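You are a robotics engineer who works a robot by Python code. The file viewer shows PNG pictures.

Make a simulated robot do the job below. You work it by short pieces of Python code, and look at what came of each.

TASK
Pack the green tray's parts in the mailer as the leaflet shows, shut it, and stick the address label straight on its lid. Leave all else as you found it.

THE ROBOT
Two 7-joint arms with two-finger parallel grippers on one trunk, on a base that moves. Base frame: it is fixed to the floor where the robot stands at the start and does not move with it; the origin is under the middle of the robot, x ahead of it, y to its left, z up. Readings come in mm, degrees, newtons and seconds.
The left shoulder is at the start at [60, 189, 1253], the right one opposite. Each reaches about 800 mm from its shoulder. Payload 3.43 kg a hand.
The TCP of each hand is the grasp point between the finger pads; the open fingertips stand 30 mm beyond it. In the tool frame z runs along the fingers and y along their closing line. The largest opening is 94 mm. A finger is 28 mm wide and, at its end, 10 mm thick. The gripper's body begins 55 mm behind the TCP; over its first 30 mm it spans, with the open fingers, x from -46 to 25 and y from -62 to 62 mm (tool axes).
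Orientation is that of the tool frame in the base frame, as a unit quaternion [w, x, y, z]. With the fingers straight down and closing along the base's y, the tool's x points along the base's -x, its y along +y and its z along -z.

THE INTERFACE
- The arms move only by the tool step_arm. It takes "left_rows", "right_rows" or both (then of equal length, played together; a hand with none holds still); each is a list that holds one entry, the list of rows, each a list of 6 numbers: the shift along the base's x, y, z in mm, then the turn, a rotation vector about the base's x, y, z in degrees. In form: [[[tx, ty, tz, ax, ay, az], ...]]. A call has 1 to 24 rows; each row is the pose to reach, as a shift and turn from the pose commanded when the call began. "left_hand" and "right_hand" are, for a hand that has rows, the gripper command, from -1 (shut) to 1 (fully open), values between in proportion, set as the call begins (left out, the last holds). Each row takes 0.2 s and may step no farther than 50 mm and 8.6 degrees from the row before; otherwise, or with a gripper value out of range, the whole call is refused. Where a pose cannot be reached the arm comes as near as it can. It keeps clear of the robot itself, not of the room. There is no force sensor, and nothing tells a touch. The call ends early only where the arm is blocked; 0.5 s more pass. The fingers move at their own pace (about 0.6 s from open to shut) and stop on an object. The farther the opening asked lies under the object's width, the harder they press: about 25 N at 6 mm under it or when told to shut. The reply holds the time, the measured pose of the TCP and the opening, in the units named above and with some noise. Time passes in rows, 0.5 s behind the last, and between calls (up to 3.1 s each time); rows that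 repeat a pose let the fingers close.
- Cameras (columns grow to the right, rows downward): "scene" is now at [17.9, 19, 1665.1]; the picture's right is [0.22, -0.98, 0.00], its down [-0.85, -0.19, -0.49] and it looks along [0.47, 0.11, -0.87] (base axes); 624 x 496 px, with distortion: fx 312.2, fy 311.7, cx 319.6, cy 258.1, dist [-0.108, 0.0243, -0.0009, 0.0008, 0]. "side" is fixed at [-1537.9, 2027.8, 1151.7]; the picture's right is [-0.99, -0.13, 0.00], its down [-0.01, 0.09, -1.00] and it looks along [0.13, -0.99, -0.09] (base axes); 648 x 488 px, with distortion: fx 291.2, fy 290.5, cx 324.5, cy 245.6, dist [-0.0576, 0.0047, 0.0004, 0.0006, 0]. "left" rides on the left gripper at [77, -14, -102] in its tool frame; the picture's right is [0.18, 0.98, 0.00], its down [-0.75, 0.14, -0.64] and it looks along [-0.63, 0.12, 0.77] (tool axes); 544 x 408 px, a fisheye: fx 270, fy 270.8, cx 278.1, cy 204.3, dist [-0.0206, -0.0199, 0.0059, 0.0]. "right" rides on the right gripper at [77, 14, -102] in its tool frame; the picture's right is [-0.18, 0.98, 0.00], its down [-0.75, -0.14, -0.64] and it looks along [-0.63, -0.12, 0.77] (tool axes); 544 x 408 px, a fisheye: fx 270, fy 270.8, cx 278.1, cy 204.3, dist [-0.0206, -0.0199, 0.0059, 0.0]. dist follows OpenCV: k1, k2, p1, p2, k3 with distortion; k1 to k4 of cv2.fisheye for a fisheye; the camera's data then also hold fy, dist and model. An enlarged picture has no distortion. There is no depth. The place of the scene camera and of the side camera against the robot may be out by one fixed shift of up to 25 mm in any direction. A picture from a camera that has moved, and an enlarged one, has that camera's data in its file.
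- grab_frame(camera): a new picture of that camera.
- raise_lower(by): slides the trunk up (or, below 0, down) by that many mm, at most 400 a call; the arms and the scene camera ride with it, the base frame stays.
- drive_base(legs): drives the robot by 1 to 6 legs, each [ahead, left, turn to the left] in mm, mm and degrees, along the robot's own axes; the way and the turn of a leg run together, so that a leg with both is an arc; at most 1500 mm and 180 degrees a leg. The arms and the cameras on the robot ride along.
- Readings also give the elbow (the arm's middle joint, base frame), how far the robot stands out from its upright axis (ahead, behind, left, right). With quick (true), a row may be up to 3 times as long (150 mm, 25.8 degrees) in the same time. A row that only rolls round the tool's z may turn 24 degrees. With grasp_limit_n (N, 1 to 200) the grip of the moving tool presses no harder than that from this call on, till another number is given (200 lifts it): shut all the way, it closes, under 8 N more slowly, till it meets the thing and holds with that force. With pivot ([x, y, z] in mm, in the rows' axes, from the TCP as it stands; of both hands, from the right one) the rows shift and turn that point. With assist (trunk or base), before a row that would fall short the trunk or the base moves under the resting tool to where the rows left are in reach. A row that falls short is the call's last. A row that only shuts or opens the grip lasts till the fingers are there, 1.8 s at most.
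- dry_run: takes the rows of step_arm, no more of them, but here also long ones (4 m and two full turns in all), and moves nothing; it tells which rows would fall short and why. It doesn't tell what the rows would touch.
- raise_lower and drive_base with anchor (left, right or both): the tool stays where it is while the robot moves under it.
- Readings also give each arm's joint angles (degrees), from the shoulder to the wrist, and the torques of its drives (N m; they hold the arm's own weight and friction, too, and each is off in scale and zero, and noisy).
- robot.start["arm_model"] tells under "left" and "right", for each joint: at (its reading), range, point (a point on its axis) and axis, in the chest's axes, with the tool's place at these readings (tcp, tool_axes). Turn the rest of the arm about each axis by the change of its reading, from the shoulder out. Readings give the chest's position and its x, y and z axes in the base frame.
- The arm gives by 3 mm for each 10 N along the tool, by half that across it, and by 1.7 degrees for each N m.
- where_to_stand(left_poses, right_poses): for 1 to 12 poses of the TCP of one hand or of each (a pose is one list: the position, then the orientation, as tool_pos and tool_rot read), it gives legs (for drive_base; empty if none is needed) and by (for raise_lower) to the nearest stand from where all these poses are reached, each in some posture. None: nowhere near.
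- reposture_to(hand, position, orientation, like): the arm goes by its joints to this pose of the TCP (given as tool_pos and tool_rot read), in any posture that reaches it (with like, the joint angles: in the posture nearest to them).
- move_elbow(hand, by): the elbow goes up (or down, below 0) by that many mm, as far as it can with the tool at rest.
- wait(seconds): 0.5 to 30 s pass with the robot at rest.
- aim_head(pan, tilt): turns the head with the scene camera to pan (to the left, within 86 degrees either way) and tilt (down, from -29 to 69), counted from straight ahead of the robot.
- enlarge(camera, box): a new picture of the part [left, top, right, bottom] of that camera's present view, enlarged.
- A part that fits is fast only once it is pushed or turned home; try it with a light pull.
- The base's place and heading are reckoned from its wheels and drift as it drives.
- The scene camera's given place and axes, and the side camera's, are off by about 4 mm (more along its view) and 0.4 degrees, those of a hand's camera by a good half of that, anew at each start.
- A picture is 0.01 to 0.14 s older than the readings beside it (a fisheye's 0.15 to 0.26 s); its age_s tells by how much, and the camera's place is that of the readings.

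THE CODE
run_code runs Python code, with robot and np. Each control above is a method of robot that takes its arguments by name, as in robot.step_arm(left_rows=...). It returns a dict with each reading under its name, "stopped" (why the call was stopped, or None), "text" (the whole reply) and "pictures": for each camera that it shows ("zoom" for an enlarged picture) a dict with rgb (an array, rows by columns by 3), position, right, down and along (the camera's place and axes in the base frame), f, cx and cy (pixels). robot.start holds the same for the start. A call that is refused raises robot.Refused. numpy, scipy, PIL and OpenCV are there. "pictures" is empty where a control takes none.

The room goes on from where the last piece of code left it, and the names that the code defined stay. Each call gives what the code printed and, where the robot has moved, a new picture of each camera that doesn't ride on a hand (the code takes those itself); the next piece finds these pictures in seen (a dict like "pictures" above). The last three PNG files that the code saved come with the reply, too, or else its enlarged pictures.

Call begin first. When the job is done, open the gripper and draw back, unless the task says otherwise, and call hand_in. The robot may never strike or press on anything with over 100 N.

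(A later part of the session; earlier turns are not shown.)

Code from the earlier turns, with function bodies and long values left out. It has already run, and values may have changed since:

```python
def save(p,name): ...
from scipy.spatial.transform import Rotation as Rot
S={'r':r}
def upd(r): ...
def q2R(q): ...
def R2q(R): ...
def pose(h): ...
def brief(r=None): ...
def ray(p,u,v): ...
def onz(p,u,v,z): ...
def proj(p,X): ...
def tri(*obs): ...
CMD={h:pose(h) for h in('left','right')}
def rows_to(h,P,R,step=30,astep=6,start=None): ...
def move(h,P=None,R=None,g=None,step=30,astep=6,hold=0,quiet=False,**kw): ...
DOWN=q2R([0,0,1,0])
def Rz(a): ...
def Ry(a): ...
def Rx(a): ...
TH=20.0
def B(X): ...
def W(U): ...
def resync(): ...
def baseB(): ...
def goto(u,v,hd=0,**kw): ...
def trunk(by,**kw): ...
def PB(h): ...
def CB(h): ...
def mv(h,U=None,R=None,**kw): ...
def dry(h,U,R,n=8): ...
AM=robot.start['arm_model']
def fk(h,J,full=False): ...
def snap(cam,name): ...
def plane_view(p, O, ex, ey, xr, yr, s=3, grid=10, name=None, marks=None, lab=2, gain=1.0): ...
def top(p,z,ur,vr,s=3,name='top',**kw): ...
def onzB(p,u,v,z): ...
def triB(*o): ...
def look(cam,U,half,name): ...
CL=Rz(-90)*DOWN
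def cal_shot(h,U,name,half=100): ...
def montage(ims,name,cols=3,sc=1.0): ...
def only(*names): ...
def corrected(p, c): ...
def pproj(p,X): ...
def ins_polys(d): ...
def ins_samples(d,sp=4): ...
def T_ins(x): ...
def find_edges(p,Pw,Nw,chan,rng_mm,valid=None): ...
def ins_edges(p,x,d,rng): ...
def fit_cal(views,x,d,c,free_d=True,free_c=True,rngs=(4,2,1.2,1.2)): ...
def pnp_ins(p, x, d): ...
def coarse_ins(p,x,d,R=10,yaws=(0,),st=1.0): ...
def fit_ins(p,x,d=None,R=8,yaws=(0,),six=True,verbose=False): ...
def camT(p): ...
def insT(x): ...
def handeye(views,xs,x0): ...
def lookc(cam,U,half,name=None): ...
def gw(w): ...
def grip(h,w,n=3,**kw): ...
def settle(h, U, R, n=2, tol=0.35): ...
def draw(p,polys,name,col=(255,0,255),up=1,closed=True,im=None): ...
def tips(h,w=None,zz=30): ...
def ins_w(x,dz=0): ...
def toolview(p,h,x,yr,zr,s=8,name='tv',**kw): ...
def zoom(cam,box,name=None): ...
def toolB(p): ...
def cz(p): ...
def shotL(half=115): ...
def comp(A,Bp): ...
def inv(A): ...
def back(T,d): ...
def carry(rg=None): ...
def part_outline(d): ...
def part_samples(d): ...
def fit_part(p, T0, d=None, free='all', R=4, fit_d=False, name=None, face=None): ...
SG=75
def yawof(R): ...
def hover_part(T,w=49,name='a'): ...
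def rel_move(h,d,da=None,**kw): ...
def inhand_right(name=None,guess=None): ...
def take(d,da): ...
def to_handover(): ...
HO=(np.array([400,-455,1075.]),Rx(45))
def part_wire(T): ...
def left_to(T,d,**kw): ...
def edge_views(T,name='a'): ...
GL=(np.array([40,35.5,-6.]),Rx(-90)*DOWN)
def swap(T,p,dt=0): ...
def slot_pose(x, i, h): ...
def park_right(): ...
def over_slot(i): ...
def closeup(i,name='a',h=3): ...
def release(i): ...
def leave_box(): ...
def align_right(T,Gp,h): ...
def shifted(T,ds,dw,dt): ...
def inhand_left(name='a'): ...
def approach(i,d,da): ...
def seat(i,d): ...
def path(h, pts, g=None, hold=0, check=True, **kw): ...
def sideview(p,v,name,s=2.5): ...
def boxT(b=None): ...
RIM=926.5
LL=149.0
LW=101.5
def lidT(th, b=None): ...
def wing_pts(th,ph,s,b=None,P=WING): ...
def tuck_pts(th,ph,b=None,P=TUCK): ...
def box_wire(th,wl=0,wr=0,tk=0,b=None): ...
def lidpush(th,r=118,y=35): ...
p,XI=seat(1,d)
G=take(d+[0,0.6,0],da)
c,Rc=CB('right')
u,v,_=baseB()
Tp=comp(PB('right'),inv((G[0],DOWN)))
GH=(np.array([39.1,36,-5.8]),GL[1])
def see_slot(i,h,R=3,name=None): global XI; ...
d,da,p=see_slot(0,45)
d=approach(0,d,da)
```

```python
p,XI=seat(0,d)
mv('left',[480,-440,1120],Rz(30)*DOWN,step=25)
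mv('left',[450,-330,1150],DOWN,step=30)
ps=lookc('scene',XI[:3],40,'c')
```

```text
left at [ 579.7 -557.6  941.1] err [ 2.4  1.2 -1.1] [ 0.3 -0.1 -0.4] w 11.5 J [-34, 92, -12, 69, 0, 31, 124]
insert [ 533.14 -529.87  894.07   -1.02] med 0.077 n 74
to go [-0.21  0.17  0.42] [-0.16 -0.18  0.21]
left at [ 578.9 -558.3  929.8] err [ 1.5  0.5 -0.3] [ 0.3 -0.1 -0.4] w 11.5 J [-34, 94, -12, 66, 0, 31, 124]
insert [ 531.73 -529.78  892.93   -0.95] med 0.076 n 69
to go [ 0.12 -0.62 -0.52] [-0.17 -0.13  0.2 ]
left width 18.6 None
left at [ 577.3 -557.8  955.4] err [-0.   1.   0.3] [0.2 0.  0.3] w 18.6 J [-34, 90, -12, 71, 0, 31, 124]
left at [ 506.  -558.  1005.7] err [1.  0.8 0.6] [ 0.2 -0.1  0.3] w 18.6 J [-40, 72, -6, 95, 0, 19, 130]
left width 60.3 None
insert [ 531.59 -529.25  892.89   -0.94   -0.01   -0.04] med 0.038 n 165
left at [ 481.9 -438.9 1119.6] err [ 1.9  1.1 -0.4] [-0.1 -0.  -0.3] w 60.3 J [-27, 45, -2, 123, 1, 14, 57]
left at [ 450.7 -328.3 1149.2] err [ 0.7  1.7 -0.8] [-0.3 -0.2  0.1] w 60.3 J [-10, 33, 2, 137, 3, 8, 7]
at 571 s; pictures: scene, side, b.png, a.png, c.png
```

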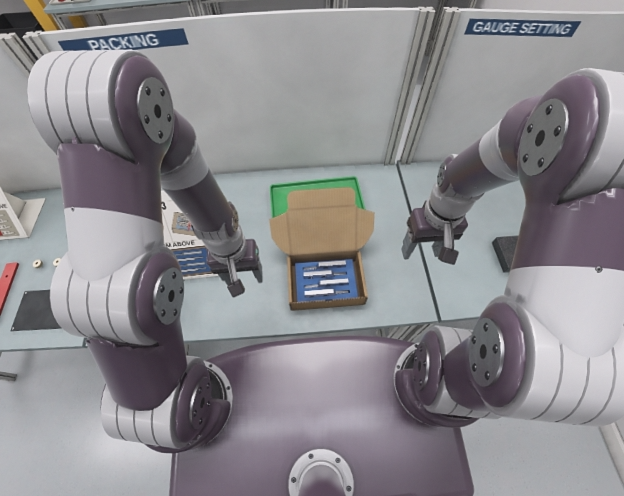

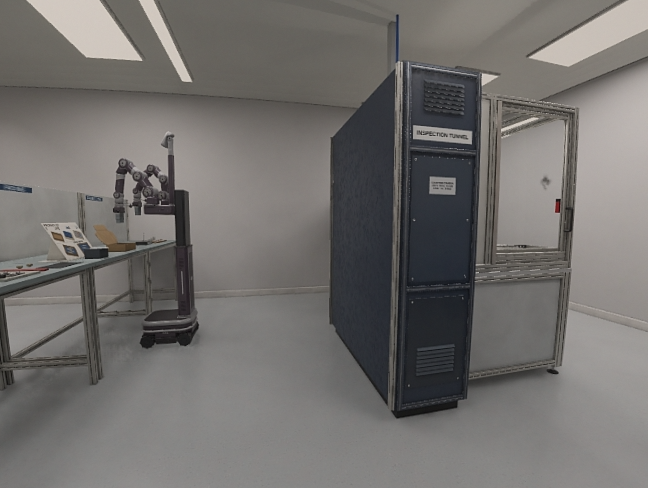

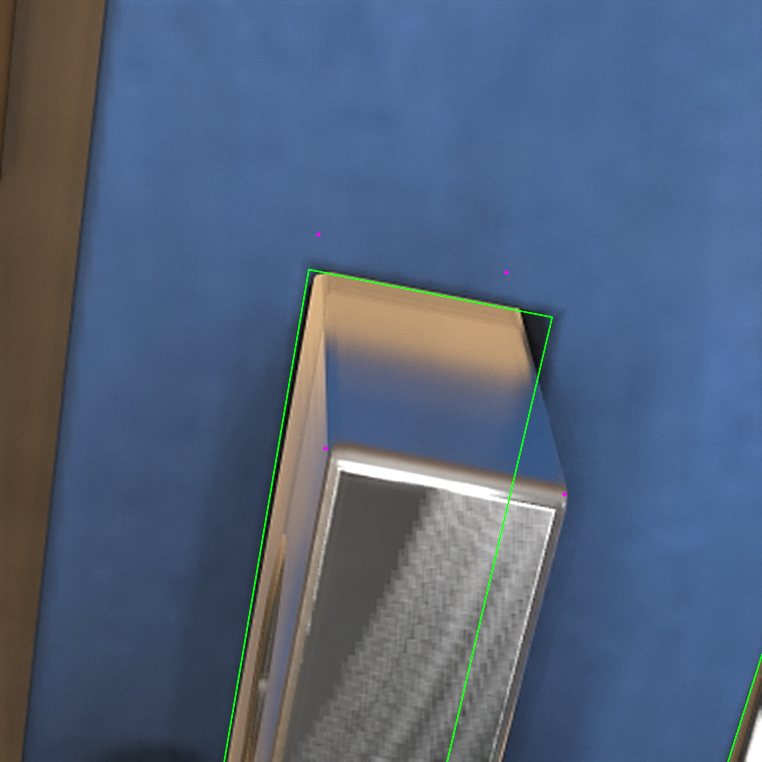

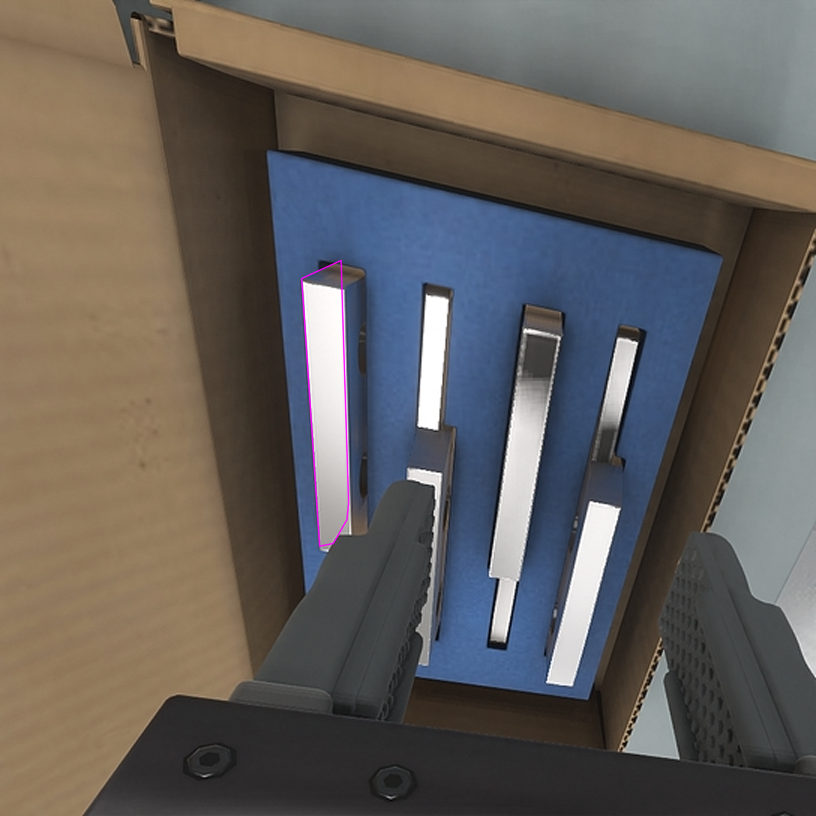

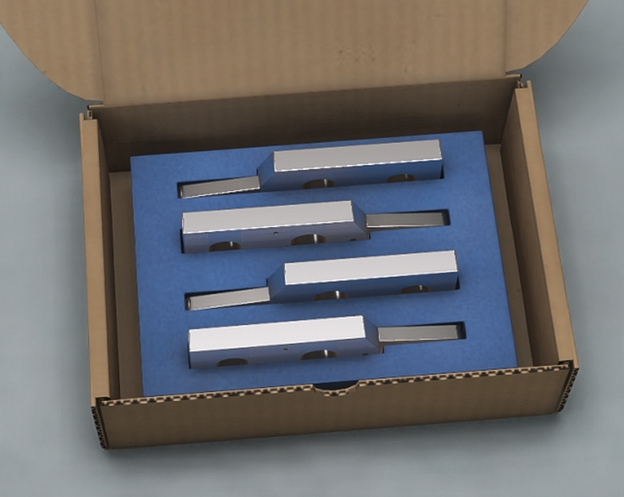

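```python
def ik_all(h,U,R,base=None,cz_=None,j3s=np.arange(-20,91,5)):
    # all postures (by J3) that give this bench-frame pose; base=(u,v,heading)
    bu,bv,bh=base if base is not None else baseB(); zc=cz_ or S['r']['chest position'][2]
    P=Rz(-bh).apply(np.array(U,float)-[bu,bv,zc]); Rt=Rz(-bh)*R
    wv=P-205*Rt.apply([0,0,1])-np.array([59.1,188.8 if h=='left' else -188.8,0])
    az=np.degrees(np.arctan2(wv[1],wv[0])); rho=np.hypot(wv[0],wv[1]); zz=wv[2]
    j1=az if h=='left' else -az; out=[]
    l1,l2,l3=158.9,162.6,272.7
    for j3 in j3s:
        a3=np.radians(j3); L=np.hypot(l1+l2*np.cos(a3),l2*np.sin(a3)); off=np.arctan2(l2*np.sin(a3),l1+l2*np.cos(a3))
        D=np.hypot(rho,zz); c=(D*D-L*L-l3*l3)/(2*L*l3)
        if abs(c)>1: continue
        g=np.arccos(c); a=np.arctan2(rho,zz)-np.arctan2(l3*np.sin(g),L+l3*np.cos(g))
        j2=np.degrees(a-off); j4=np.degrees(g+off)-j3
        t0,R0=fk(h,[j1,j2,j3,j4,0,0,0])
        for br in (1,-1):
            fa=Rz(az).apply([np.sin(a+g),0,np.cos(a+g)]); j6=br*np.degrees(np.arccos(np.clip(fa@Rt.apply([0,0,1]),-1,1)))
            ax6=Rz(az).apply([0,1,0]); n=np.cross(fa,Rt.apply([0,0,1]))*br
            j5=np.degrees(np.arctan2(np.cross(ax6,n)@fa,ax6@n))*(-1 if h=='left' else 1)
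            t1,R1=fk(h,[j1,j2,j3,j4,j5,j6,0]); rv=(R1.inv()*Rt).as_rotvec(degrees=True)
            j7=rv[2]*(-1 if h=='left' else 1)
            J=np.array([j1,j2,j3,j4,j5,j6,j7]); rg=np.array(AM[h]['range'])
            out.append((float(min(np.min(J-rg[:,0]),np.min(rg[:,1]-J))),br,np.round(J)))
    return out
def ik_best(h,U,R,br,**kw):
    o=[x for x in ik_all(h,U,R,**kw) if x[1]==br]
    return max(o,key=lambda x:x[0]) if o else (-99,br,None)
for h in('left','right'):
    J=S['r'][h+'_joint angles']; print(J,[x for x in ik_all(h,*PB(h),j3s=[J[2]])])
o=ik_best('right',*comp(HO,(np.array([SG,0,22.]),DOWN)),1); print(o)
def frame(x,z): 
    x=np.array(x,float);z=np.array(z,float); return Rot.from_matrix(np.stack([x,np.cross(z,x),z],1))
def wing_grip(th,ph,s,al=45,cam=1,e0=33,r0=105,b=None):
    L=lidT(th,b); c,sn=np.cos(np.radians(ph)),np.sin(np.radians(ph))
    e=np.array([-sn,s*c,0]); r=np.array([0,0,1.]); ca,sa=np.cos(np.radians(al)),np.sin(np.radians(al))
    z=-(ca*r+sa*e); x=cam*(sa*r-ca*e); tip=np.array([0,s*LW,0])+e0*e+r0*r
    return comp(L,(tip-29.5*z,frame(x,z)))
def tuck_grip(th,ph,s=-1,al=90,cam=1,e0=33,y0=72,b=None):
    L=lidT(th,b); c,sn=np.cos(np.radians(ph)),np.sin(np.radians(ph))
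    e=np.array([-sn,0,c]); y=np.array([0,s,0.]); ca,sa=np.cos(np.radians(al)),np.sin(np.radians(al))
    z=-(ca*e+sa*y); x=cam*(sa*e-ca*y); tip=np.array([0,0,LL])+e0*e+y0*y
    return comp(L,(tip-29.5*z,frame(x,z)))
BX=np.array([528,-527.5,-0.8])
for base in [(117,-468,0),(170,-527,0)]:
  for h,s in(('left',1),('right',-1)):
    for al in(30,45):
      for cam in(1,-1):
        for br in(1,-1):
            o=[ik_best(h,*wing_grip(0,ph,s,al,cam),br,base=base,j3s=[10,25,40]) for ph in(0,35,70,105)]
            if min(x[0] for x in o)>0: print(base,h,al,cam,br,[x[2][4:].astype(int).tolist() for x in o])
```

```text
[-9.5, 32.9, 2.1, 137.2, 3.1, 7.7, 7.3] [(22.75876830145829, 1, array([ -9.,  40.,   2., 124.,   1.,  14.,   9.])), (-15.046092138808262, -1, array([  -9.,   40.,    2.,  124., -179.,  -14., -171.]))]
[13.2, -5.2, 42.2, 111.7, 0.5, 31.4, -14.2] [(19.7328305211863, 1, array([ 13.,   2.,  42., 100.,   1.,  35., -14.])), (-15.42764649462572, -1, array([  13.,    2.,   42.,  100., -179.,  -35.,  166.]))]
(10.555026520722365, 1, array([ -9.,  41.,  45.,  86.,  90.,  44., -79.]))
(117, -468, 0) left 30 -1 -1 [[-130, -40, 46], [-79, -24, 31], [-3, -23, 1], [71, -23, -26]]
(117, -468, 0) left 45 -1 -1 [[-121, -54, 35], [-65, -42, 8], [-3, -52, 0], [58, -43, -5]]
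(117, -468, 0) right 30 1 1 [[41, 47, 41], [88, 28, 25], [154, 27, 3], [-147, 27, -4]]
(117, -468, 0) right 30 -1 -1 [[-139, -47, 41], [-99, -28, 33], [-26, -27, 3], [33, -27, -4]]
(117, -468, 0) right 45 -1 -1 [[-132, -62, 33], [-89, -44, 15], [-25, -54, -6], [31, -52, 6]]
(170, -527, 0) left 30 -1 -1 [[-127, -38, 33], [-71, -28, 9], [-10, -37, -2], [41, -31, 2]]
(170, -527, 0) left 45 -1 -1 [[-123, -53, 24], [-70, -46, -3], [-12, -66, -6], [43, -54, 12]]
(170, -527, 0) right 30 -1 -1 [[-125, -37, 31], [-67, -28, 7], [-8, -38, -2], [43, -31, 3]]
(170, -527, 0) right 45 -1 -1 [[-121, -52, 22], [-67, -46, -5], [-10, -67, -5], [45, -53, 12]]
at 571 s; pictures: none, as the robot has not moved
```

```python
def ik_all(h,U,R,base=None,cz_=None,j3s=np.arange(-20,91,5)):
    bu,bv,bh=base if base is not None else baseB(); zc=cz_ or S['r']['chest position'][2]
    P=Rz(-bh).apply(np.array(U,float)-[bu,bv,zc]); Rt=Rz(-bh)*R
    wv=P-205*Rt.apply([0,0,1])-np.array([59.1,187.6 if h=='left' else -190,0])
    az=np.degrees(np.arctan2(wv[1],wv[0])); rho=np.hypot(wv[0],wv[1]); zz=wv[2]
    j1=az if h=='left' else -az; out=[]
    l1,l2,l3=158.9,162.4,272.7
    for j3 in j3s:
        a3=np.radians(j3+12.2); L=np.hypot(l1+l2*np.cos(a3),l2*np.sin(a3)); off=np.arctan2(l2*np.sin(a3),l1+l2*np.cos(a3))
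        D=np.hypot(rho,zz); c=(D*D-L*L-l3*l3)/(2*L*l3)
        if abs(c)>1: continue
        g=np.arccos(c); a=np.arctan2(rho,zz)-np.arctan2(l3*np.sin(g),L+l3*np.cos(g))
        j2=np.degrees(a-off); j4=np.degrees(g+off)-j3+7.3; f=np.radians(j2+j3+j4)
        for br in (1,-1):
            fa=Rz(az).apply([np.sin(f),0,np.cos(f)]); j6=br*np.degrees(np.arccos(np.clip(fa@Rt.apply([0,0,1]),-1,1)))
            ax6=Rz(az).apply([0,1,0]); n=np.cross(fa,Rt.apply([0,0,1]))*br
            j5=np.degrees(np.arctan2(np.cross(ax6,n)@fa,ax6@n))*(-1 if h=='left' else 1)
            t1,R1=fk(h,[j1,j2,j3,j4,j5,j6,0]); rv=(R1.inv()*Rt).as_rotvec(degrees=True)
            j7=rv[2]*(-1 if h=='left' else 1)
            J=np.array([j1,j2,j3,j4,j5,j6,j7]); rg=np.array(AM[h]['range'])
            out.append((float(min(np.min(J-rg[:,0]),np.min(rg[:,1]-J))),br,np.round(J)))
    return out
for h in('left','right'):
    J=S['r'][h+'_joint angles']; print(J,[x for x in ik_all(h,*PB(h),j3s=[J[2]])][0])
for base in [(150,-527,0)]:
  for h,s in(('left',1),('right',-1)):
    for al in(35,45):
      for cam in(1,-1):
        for br in(1,-1):
            o=[ik_best(h,*wing_grip(0,ph,s,al,cam),br,base=base,j3s=[10,25,40]) for ph in(0,35,70,105)]
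            if min(x[0] for x in o)>0: print(base,h,al,cam,br,[x[2][4:].astype(int).tolist() for x in o])
print('tuck')
for base in [(150,-527,0),(200,-527,0)]:
  for al in(0,45,60,90):
    for cam in(1,-1):
      for br in(1,-1):
        o=[ik_best('right',*tuck_grip(th,ph,-1,al,cam),br,base=base,j3s=[0,10,25,40]) for th,ph in((36,0),(0,0),(-25,0),(0,50),(0,105))]
        if min(x[0] for x in o[1:])>0: print(base,al,cam,br,[None if x[2] is None else x[2][4:].astype(int).tolist() for x in o])
```

```text
[-9.5, 32.9, 2.1, 137.2, 3.1, 7.7, 7.3] (9.596755608752716, 1, array([ -9.,  33.,   2., 137.,   2.,   7.,   8.]))
[13.2, -5.2, 42.2, 111.7, 0.5, 31.4, -14.2] (12.528511257467674, 1, array([ 12.,  -5.,  42., 112.,   1.,  31., -13.]))
(150, -527, 0) left 35 -1 -1 [[-123, -42, 27], [-68, -34, 3], [-11, -46, -4], [38, -40, 6]]
(150, -527, 0) left 45 -1 -1 [[-121, -52, 22], [-69, -46, -3], [-13, -65, -6], [40, -54, 12]]
(150, -527, 0) right 35 -1 -1 [[-121, -41, 26], [-64, -35, 1], [-9, -47, -3], [40, -39, 7]]
(150, -527, 0) right 45 -1 -1 [[-119, -51, 21], [-65, -47, -5], [-10, -66, -5], [43, -54, 12]]
tuck
(150, -527, 0) 45 1 -1 [None, [-117, -52, -150], [-71, -52, 137], [-58, -69, 108], [-64, -111, 59]]
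(150, -527, 0) 45 -1 -1 [None, [-114, -50, 26], [-71, -52, -43], [-58, -69, -72], [-64, -111, -121]]
(150, -527, 0) 60 1 -1 [None, [-112, -66, -158], [-88, -63, 141], [-81, -72, 120], [-81, -100, 65]]
(150, -527, 0) 60 -1 -1 [None, [-110, -65, 19], [-90, -63, -35], [-81, -72, -60], [-81, -100, -115]]
(150, -527, 0) 90 1 -1 [[-98, -100, -94], [-105, -95, -162], [-110, -89, 151], [-107, -92, 136], [-107, -92, 80]]
(150, -527, 0) 90 -1 -1 [[-98, -100, 86], [-106, -93, 11], [-110, -89, -28], [-107, -92, -44], [-107, -92, -100]]
(200, -527, 0) 45 1 -1 [[-138, -89, -96], [-111, -49, -161], [-66, -56, 124], [-57, -75, 98], [-72, -113, 48]]
(200, -527, 0) 45 -1 -1 [[-138, -89, 84], [-111, -49, 19], [-66, -56, -56], [-57, -75, -82], [-72, -113, -132]]
(200, -527, 0) 60 1 -1 [[-126, -89, -104], [-109, -63, -168], [-89, -62, 134], [-81, -73, 110], [-87, -99, 55]]
(200, -527, 0) 60 -1 -1 [[-126, -89, 76], [-109, -63, 12], [-89, -62, -46], [-81, -73, -70], [-87, -99, -125]]
(200, -527, 0) 90 -1 -1 [[-103, -96, 62], [-108, -90, 1], [-113, -85, -37], [-110, -89, -54], [-110, -89, -109]]
at 571 s; pictures: none, as the robot has not moved
```

```python
mv('left',[450,-330,1220],DOWN,step=30,g=1)
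goto(160,-510)
trunk(-80)
mv('left',[520,-470,1120],DOWN,step=30)
upd(robot.wait(seconds=0.5))
p=lookc('left',XI[:3],125); XI=fit_ins(p,XI[:4],R=6,six=False,verbose=True)
top(p,RIM,(430,640),(-660,-390),name='a',marks=[[(q[1],q[0]) for q in w] for w in box_wire(36)[:2]])
mv('left',[560,-400,1120],Rx(-30)*CL,step=25)
upd(robot.wait(seconds=0.5))
pl=cz(zoom('left',[150,0,520,260])); draw(pl,box_wire(36),'b',up=1.6)
brief()
```

```text
left at [ 451.2 -326.4 1220.6] err [1.2 3.6 0.6] [-0.2 -0.1  0.1] w 94.0 J [-9, 22, -3, 139, 1, 23, 9]
base [ 151.4 -510.5   -0.8] stopped None out [386.0, 252.0, 261.0, 303.0]
chest [320.5, -422.4, 1293.8] None
left at [ 520.8 -470.1 1118.2] err [ 0.8 -0.1 -1.8] [0.  0.2 0.1] w 94.0 J [-26, 32, -3, 126, 0, 26, 26]
insert [ 531.63 -530.17  891.28   -0.95] med 0.137 n 181
left at [ 562.2 -399.1 1118.9] err [ 2.2  0.9 -1.1] [0.1 0.2 0.2] w 94.0 J [4, 22, 24, 109, 52, 39, -138]
left [ 664.7 -182.9 1118.9] z [ 0.17  -0.469 -0.867] y [ 0.939  0.345 -0.003] w 94.0 J [4.2, 21.6, 24.4, 108.9, 51.6, 39.4, -138.1]
right [ 717.5 -550.5 1140. ] z [-0.     0.002 -1.   ] y [-0.341  0.94   0.002] w 58.7 J [13.1, -4.9, 41.7, 112.1, 0.3, 31.0, -14.0]
stopped None t 581.5 base [316.6, -427.7, 19.2] chest [321.2, -422.5, 1294.7]
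at 582 s; pictures: scene, side, a.png, b.png
```

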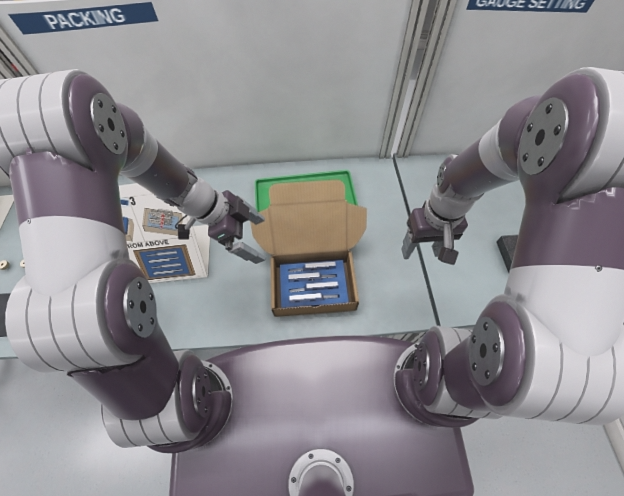

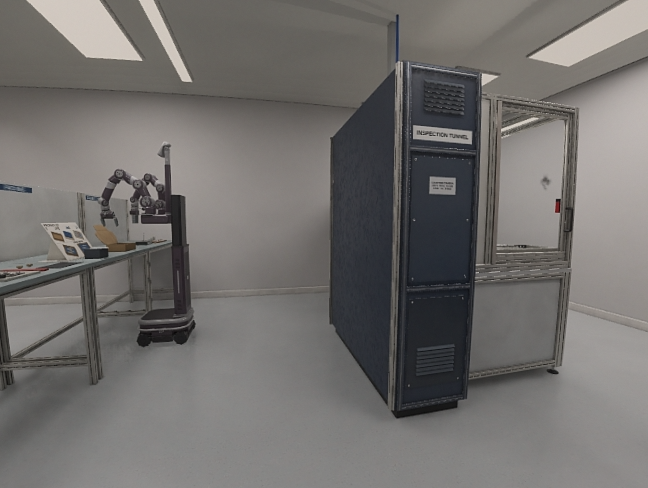

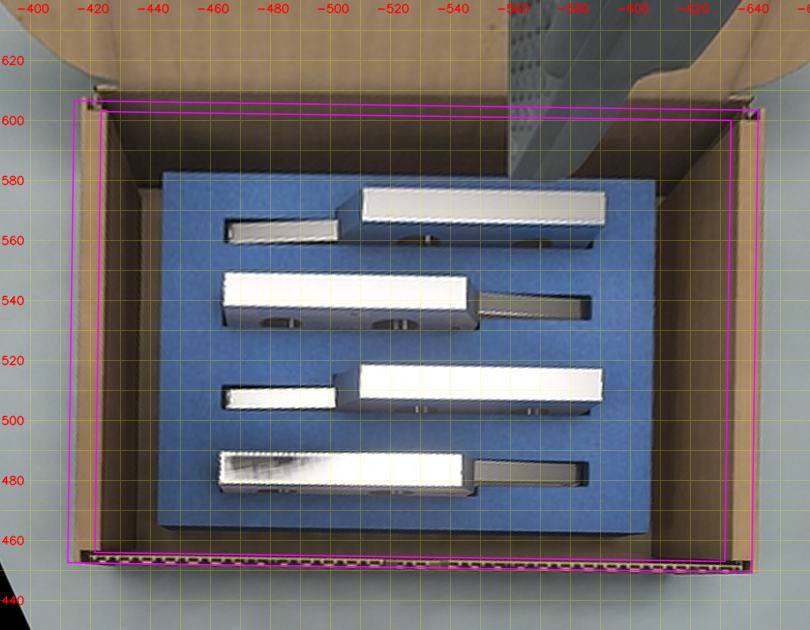

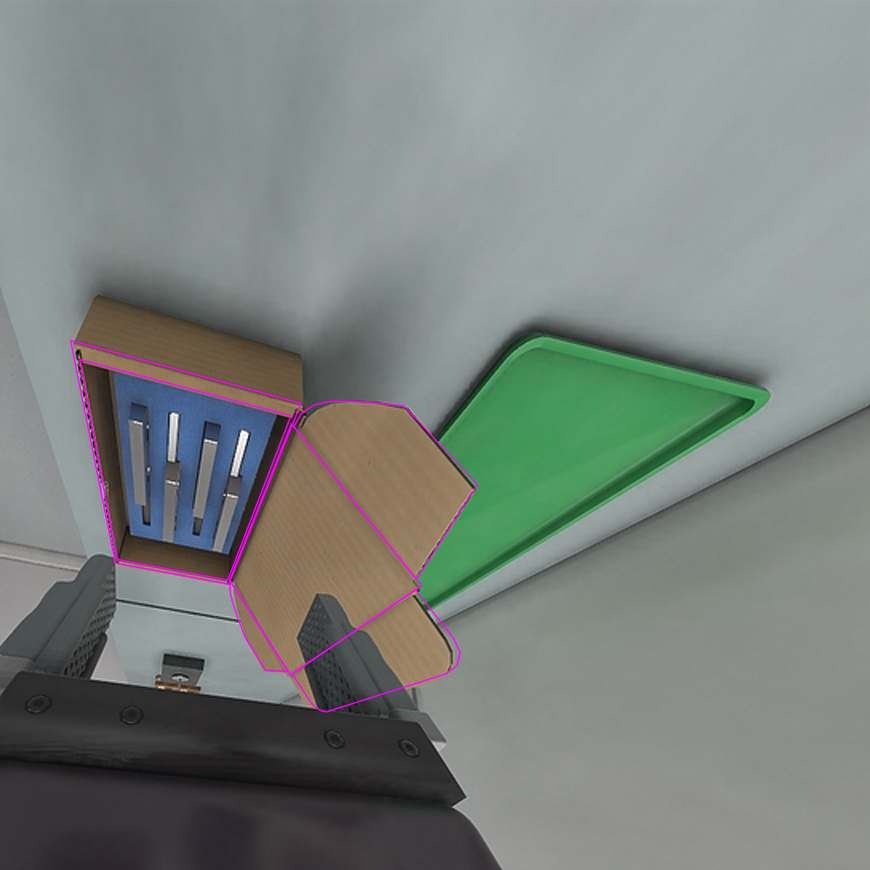

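```python
BX=np.array([528,-530,-0.8])
AL=70
def TG(th,ph): return tuck_grip(th,ph,-1,AL,-1,e0=30,y0=74)
for T in [back(TG(35.5,0),45),TG(35.5,0),TG(0,0),TG(-25,0),TG(0,50),TG(0,102),back(TG(0,80),45)]: print(np.round(T[0]),ik_best('right',*T,-1,j3s=[0,10,25]))
def repost(h,U,R,br,j3s=[10,20,30]):
    m,_,J=ik_best(h,U,R,br,j3s=j3s); print('like',J,m)
    r=upd(robot.reposture_to(hand=h,position=[float(x) for x in W(U)],orientation=R2q(Rz(TH)*R),like=[float(j) for j in J]))
    CMD[h]=(W(U),Rz(TH)*R); P,Rm=PB(h); print(h,np.round(P,1),np.round((Rm*R.inv()).as_rotvec(degrees=True),1),r[h+'_joint angles'],r['stopped']); return r
mv('right',[510,-780,1190],DOWN,g=gw(30))
repost('right',[520,-760,1190],tuck_grip(0,0,-1,50,-1)[1],-1)
```

```text
[ 720. -677. 1095.] (-99, -1, None)
[ 712. -634. 1083.] (16.279473602772953, -1, array([  12.,   88.,    0.,   39., -118.,  -99.,   85.]))
[ 602. -633. 1118.] (37.22474349683429, -1, array([  17.,   46.,   25.,   87., -113.,  -78.,   22.]))
[ 522. -632. 1100.] (36.45130781704911, -1, array([  23.,   44.,   25.,  111., -104.,  -72.,  -26.]))
[ 571. -632. 1104.] (37.32189583558376, -1, array([ 21.,  48.,  25., 104., -96., -78., -48.]))
[ 563. -632. 1070.] (21.446393820470618, -1, array([  23.,   78.,    0.,  111.,  -94.,  -94., -110.]))
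[ 547. -674. 1088.] (29.44777511230194, -1, array([  31.,   65.,   10.,  111., -101.,  -86.,  -86.]))
right at [ 512.9 -779.9 1190.1] err [2.9 0.1 0.1] [ 0.2 -0.  -0.1] w 30.5 J [15, -4, 35, 106, 0, 43, -16]
like [  34.   30.   10.  109. -138.  -71.   27.] 26.060884629348266
right [ 520.1 -760.2 1189.8] [-0.1 -0.  -0.3] [35.4, 25.9, 16.9, 105.8, -138.6, -71.3, 26.7] None
at 585 s; pictures: scene, side
```

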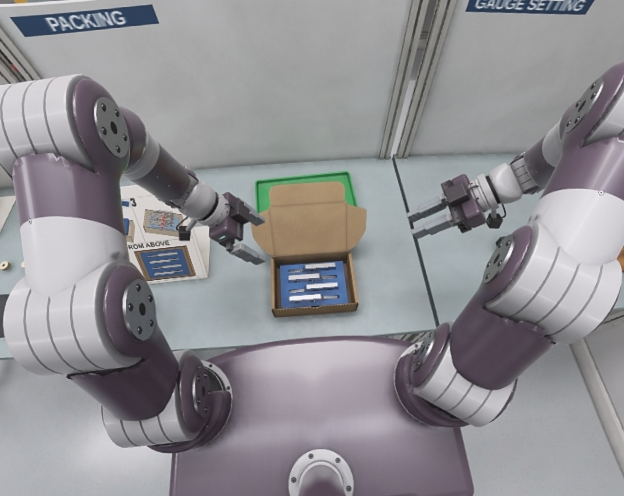

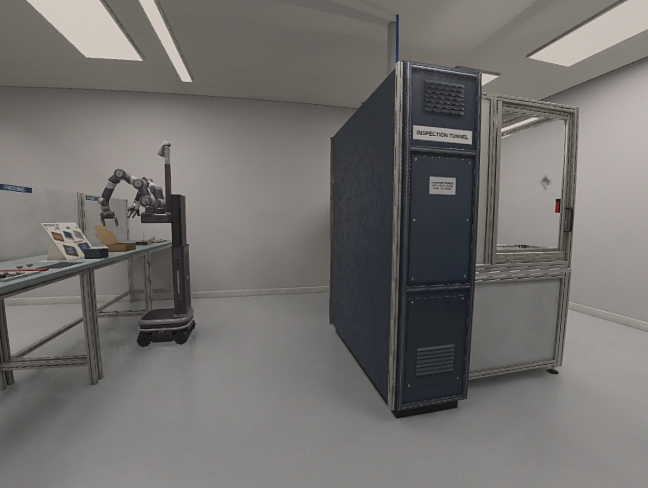

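```python
mv('left',[520,-290,1130],Rx(-40)*CL,step=25)
goto(198,-505)
upd(robot.wait(seconds=0.5))
pl=cz(zoom('left',[150,0,480,230])); draw(pl,box_wire(35.5),'b',up=1.6)
T=back(TG(35.5,0),42)
print(ik_best('right',*T,-1,j3s=[0,10,25]))
mv('right',[640,-730,1160],TG(20,0)[1],step=25)
mv('right',*T,step=20)
upd(robot.wait(seconds=0.5))
pr=cz(zoom('right',[130,20,430,240])); draw(pr,box_wire(35.5),'a',up=1.6)
```

```text
left at [ 520.6 -292.1 1128. ] err [ 0.6 -2.1 -2. ] [-0.   0.3  0.2] w 94.0 J [28, 21, 30, 106, 45, 54, -154]
base [ 203.3 -499.8   -0.1] stopped None out [427.0, 261.0, 410.0, 463.0]
(17.7175554184942, -1, array([  20.,   79.,    0.,   59., -124.,  -97.,   73.]))
right at [ 638.3 -732.3 1159.1] err [-1.7 -2.3 -0.9] [ 0.1 -0.1  0.4] w 30.5 J [31, 52, 12, 83, -131, -92, 47]
right at [ 718.3 -672.9 1093.5] err [-1.4  0.9 -1.1] [-0.2  0.3  0.3] w 30.5 J [20, 76, 4, 58, -124, -97, 72]
at 593 s; pictures: scene, side, b.png, a.png
```

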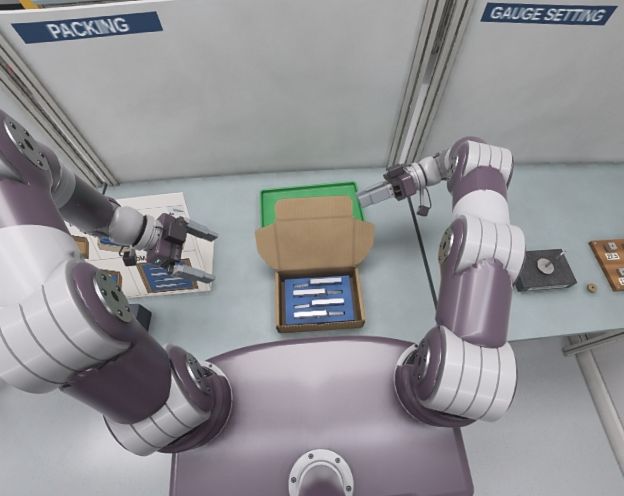

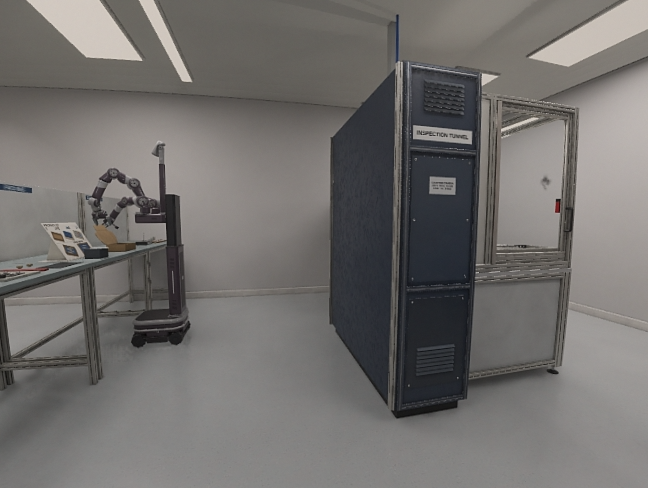

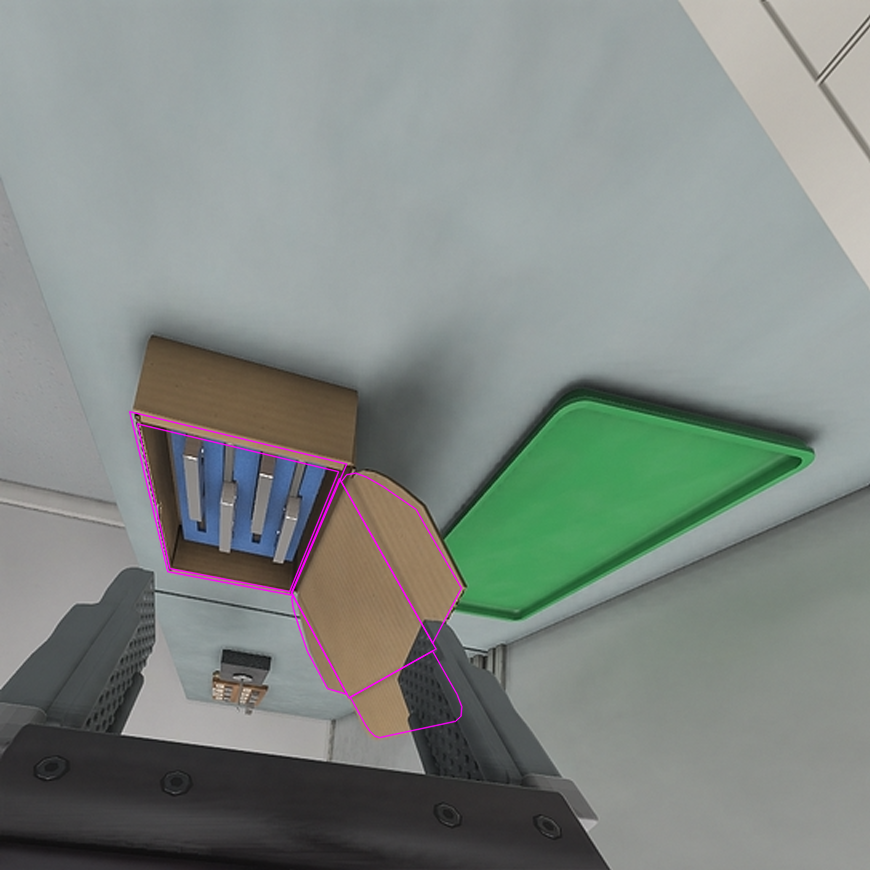

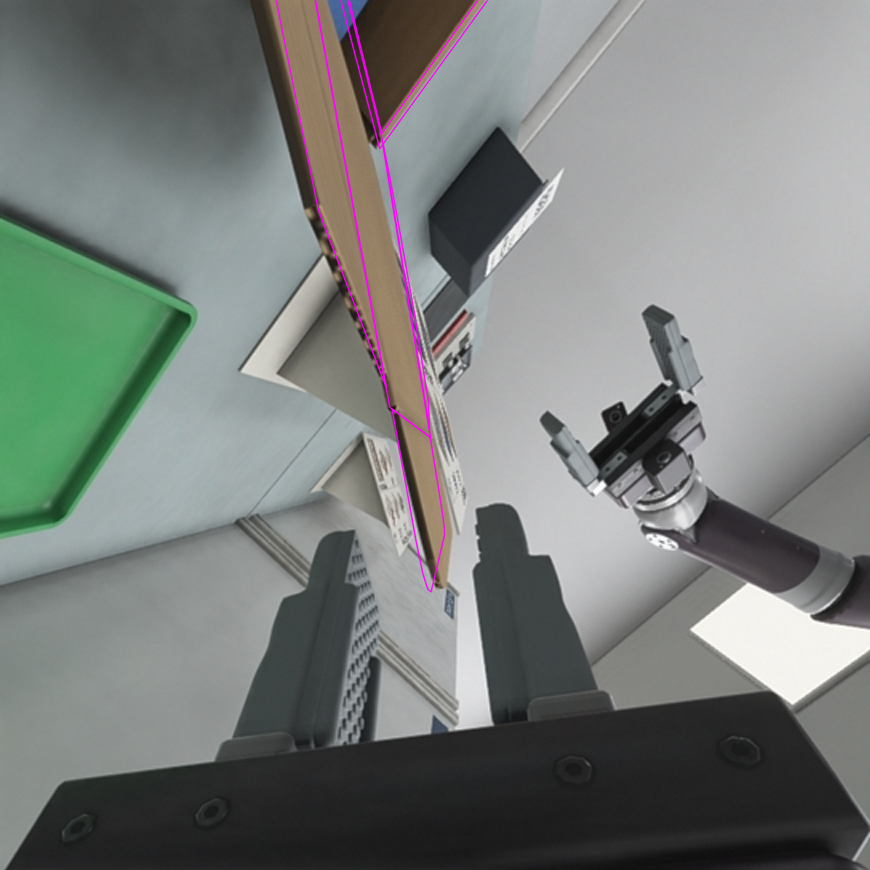

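```python
p=lookc('left',XI[:3],70); x=fit_ins(p,XI[:4],R=5,six=False,verbose=True)
BX=np.array([x[0]-3.7,x[1]+0.3,x[3]+0.1]); print(BX)
mv('right',*TG(35.5,3),step=8)
grip('right',0,n=5,grasp_limit_n=200)
path('right',[TG(t,3) for t in np.arange(33,-21,-2.5)])
upd(robot.wait(seconds=0.5))
pl=cz(zoom('left',[150,0,480,230])); draw(pl,box_wire(-19.5,tk=3),'a',up=1.4)
path('right',[TG(t,3) for t in np.arange(-17,4,2.5)])
upd(robot.wait(seconds=0.5))
pl=cz(zoom('left',[150,0,480,230])); draw(pl,box_wire(3,tk=3),'b',up=1.4)
```

```text
insert [ 532.07 -530.7   892.66   -0.95] med 0.087 n 156
[ 528.3727042  -530.39808742   -0.84971488]
right at [ 708.6 -634.6 1084.7] err [-1.8  0.2  0.6] [-0.1 -0.1  0.1] w 30.5 J [16, 72, 8, 65, -121, -91, 66]
right width 2.1 None
right at [ 535.7 -632.1 1107.5] err [-1.6  0.1  1. ] [-0.1 -0.   0.3] w 1.7 J [29, 35, 38, 109, -110, -71, -26]
right at [ 609.  -632.  1120.5] err [-1.2  1.3  2.6] [0.  0.2 0.6] w 1.7 J [22, 43, 25, 97, -115, -76, 14]
at 603 s; pictures: scene, side, a.png, b.png
```

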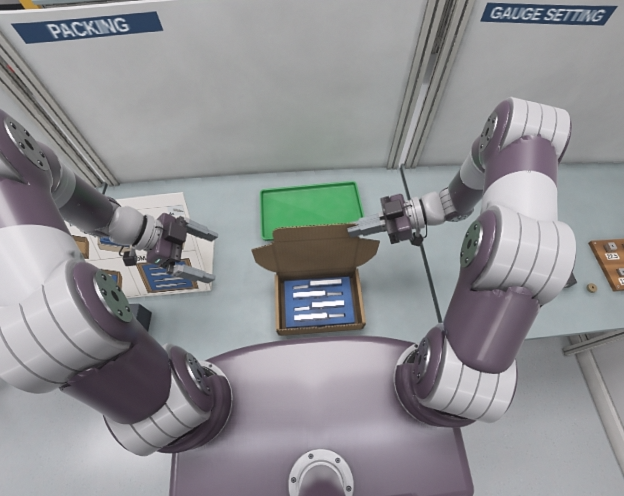

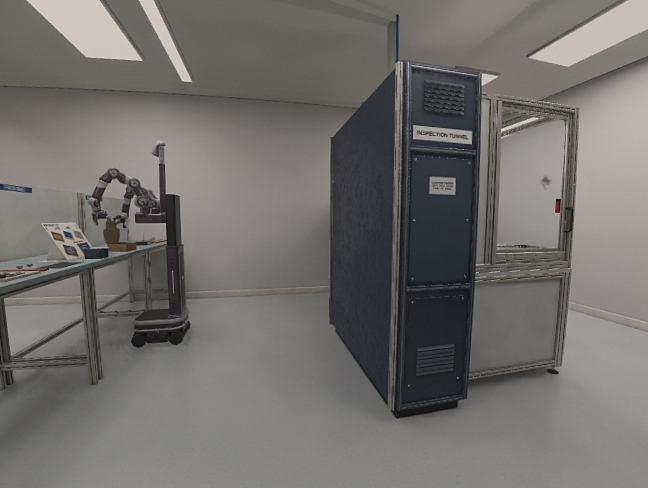

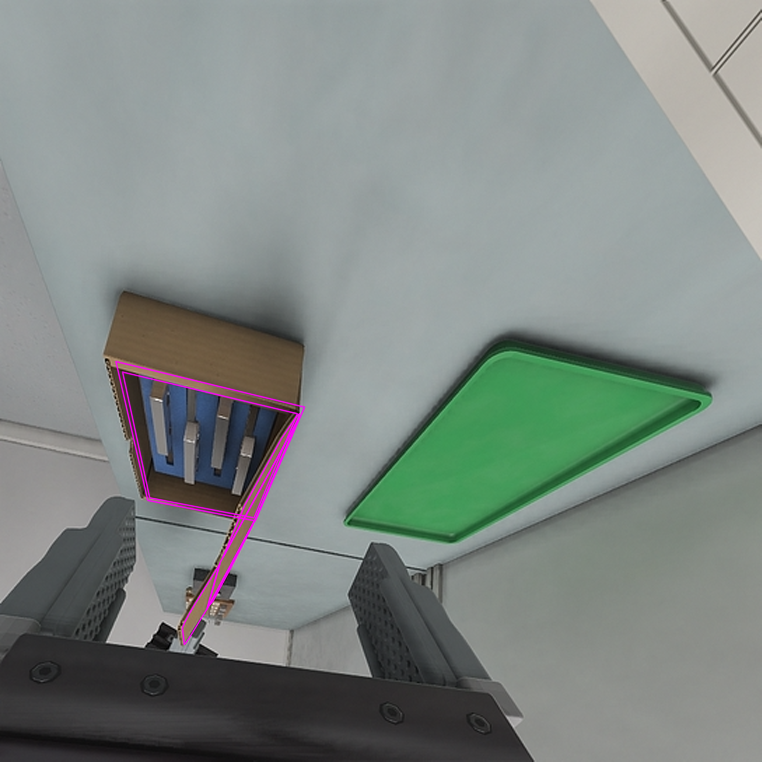

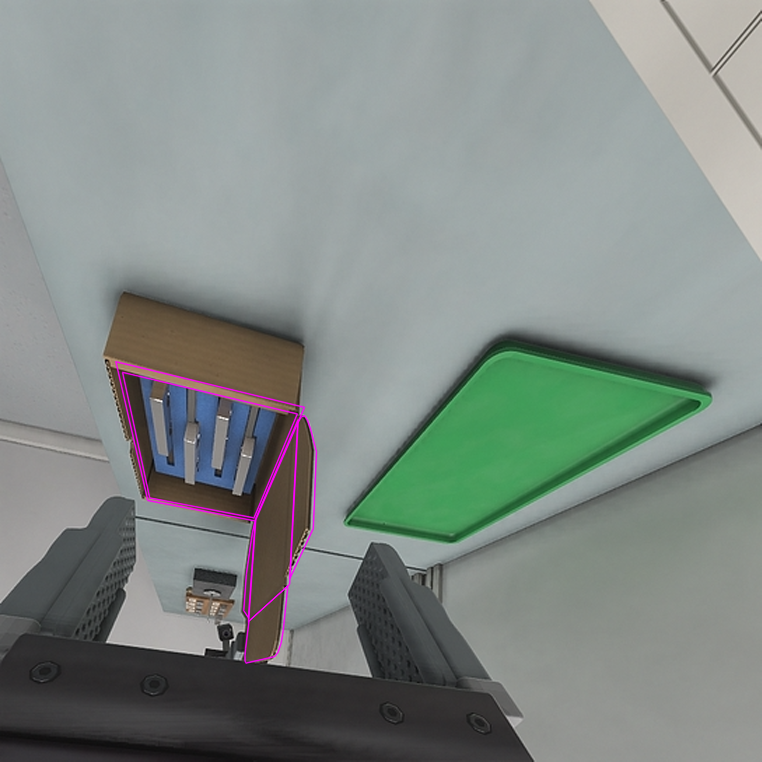

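```python
grip('right',30,n=4)
upd(robot.wait(seconds=1))
def refit_box(cam='left',half=70,R=10,yaws=(-2,-1,0,1,2)):
    global XI,BX
    p=lookc(cam,XI[:3],half); x=fit_ins(p,XI[:4],R=R,yaws=yaws,six=False,verbose=True); XI=x
    o=Rz(x[3]).apply([-3.7,0.3,0]); BX=np.array([x[0]+o[0],x[1]+o[1],x[3]+0.1]); return p
refit_box()
pl=lookc('left',[590,-530,1020],85); draw(pl,box_wire(5,tk=3),'a',up=1.6)
pr=cz(zoom('right',[130,20,430,240])); draw(pr,box_wire(5,tk=3),'b',up=1.6)
```

```text
right width 30.0 None
insert [ 525.07 -530.02  892.72   -0.39] med 0.103 n 125
at 606 s; pictures: scene, side, a.png, b.png
```

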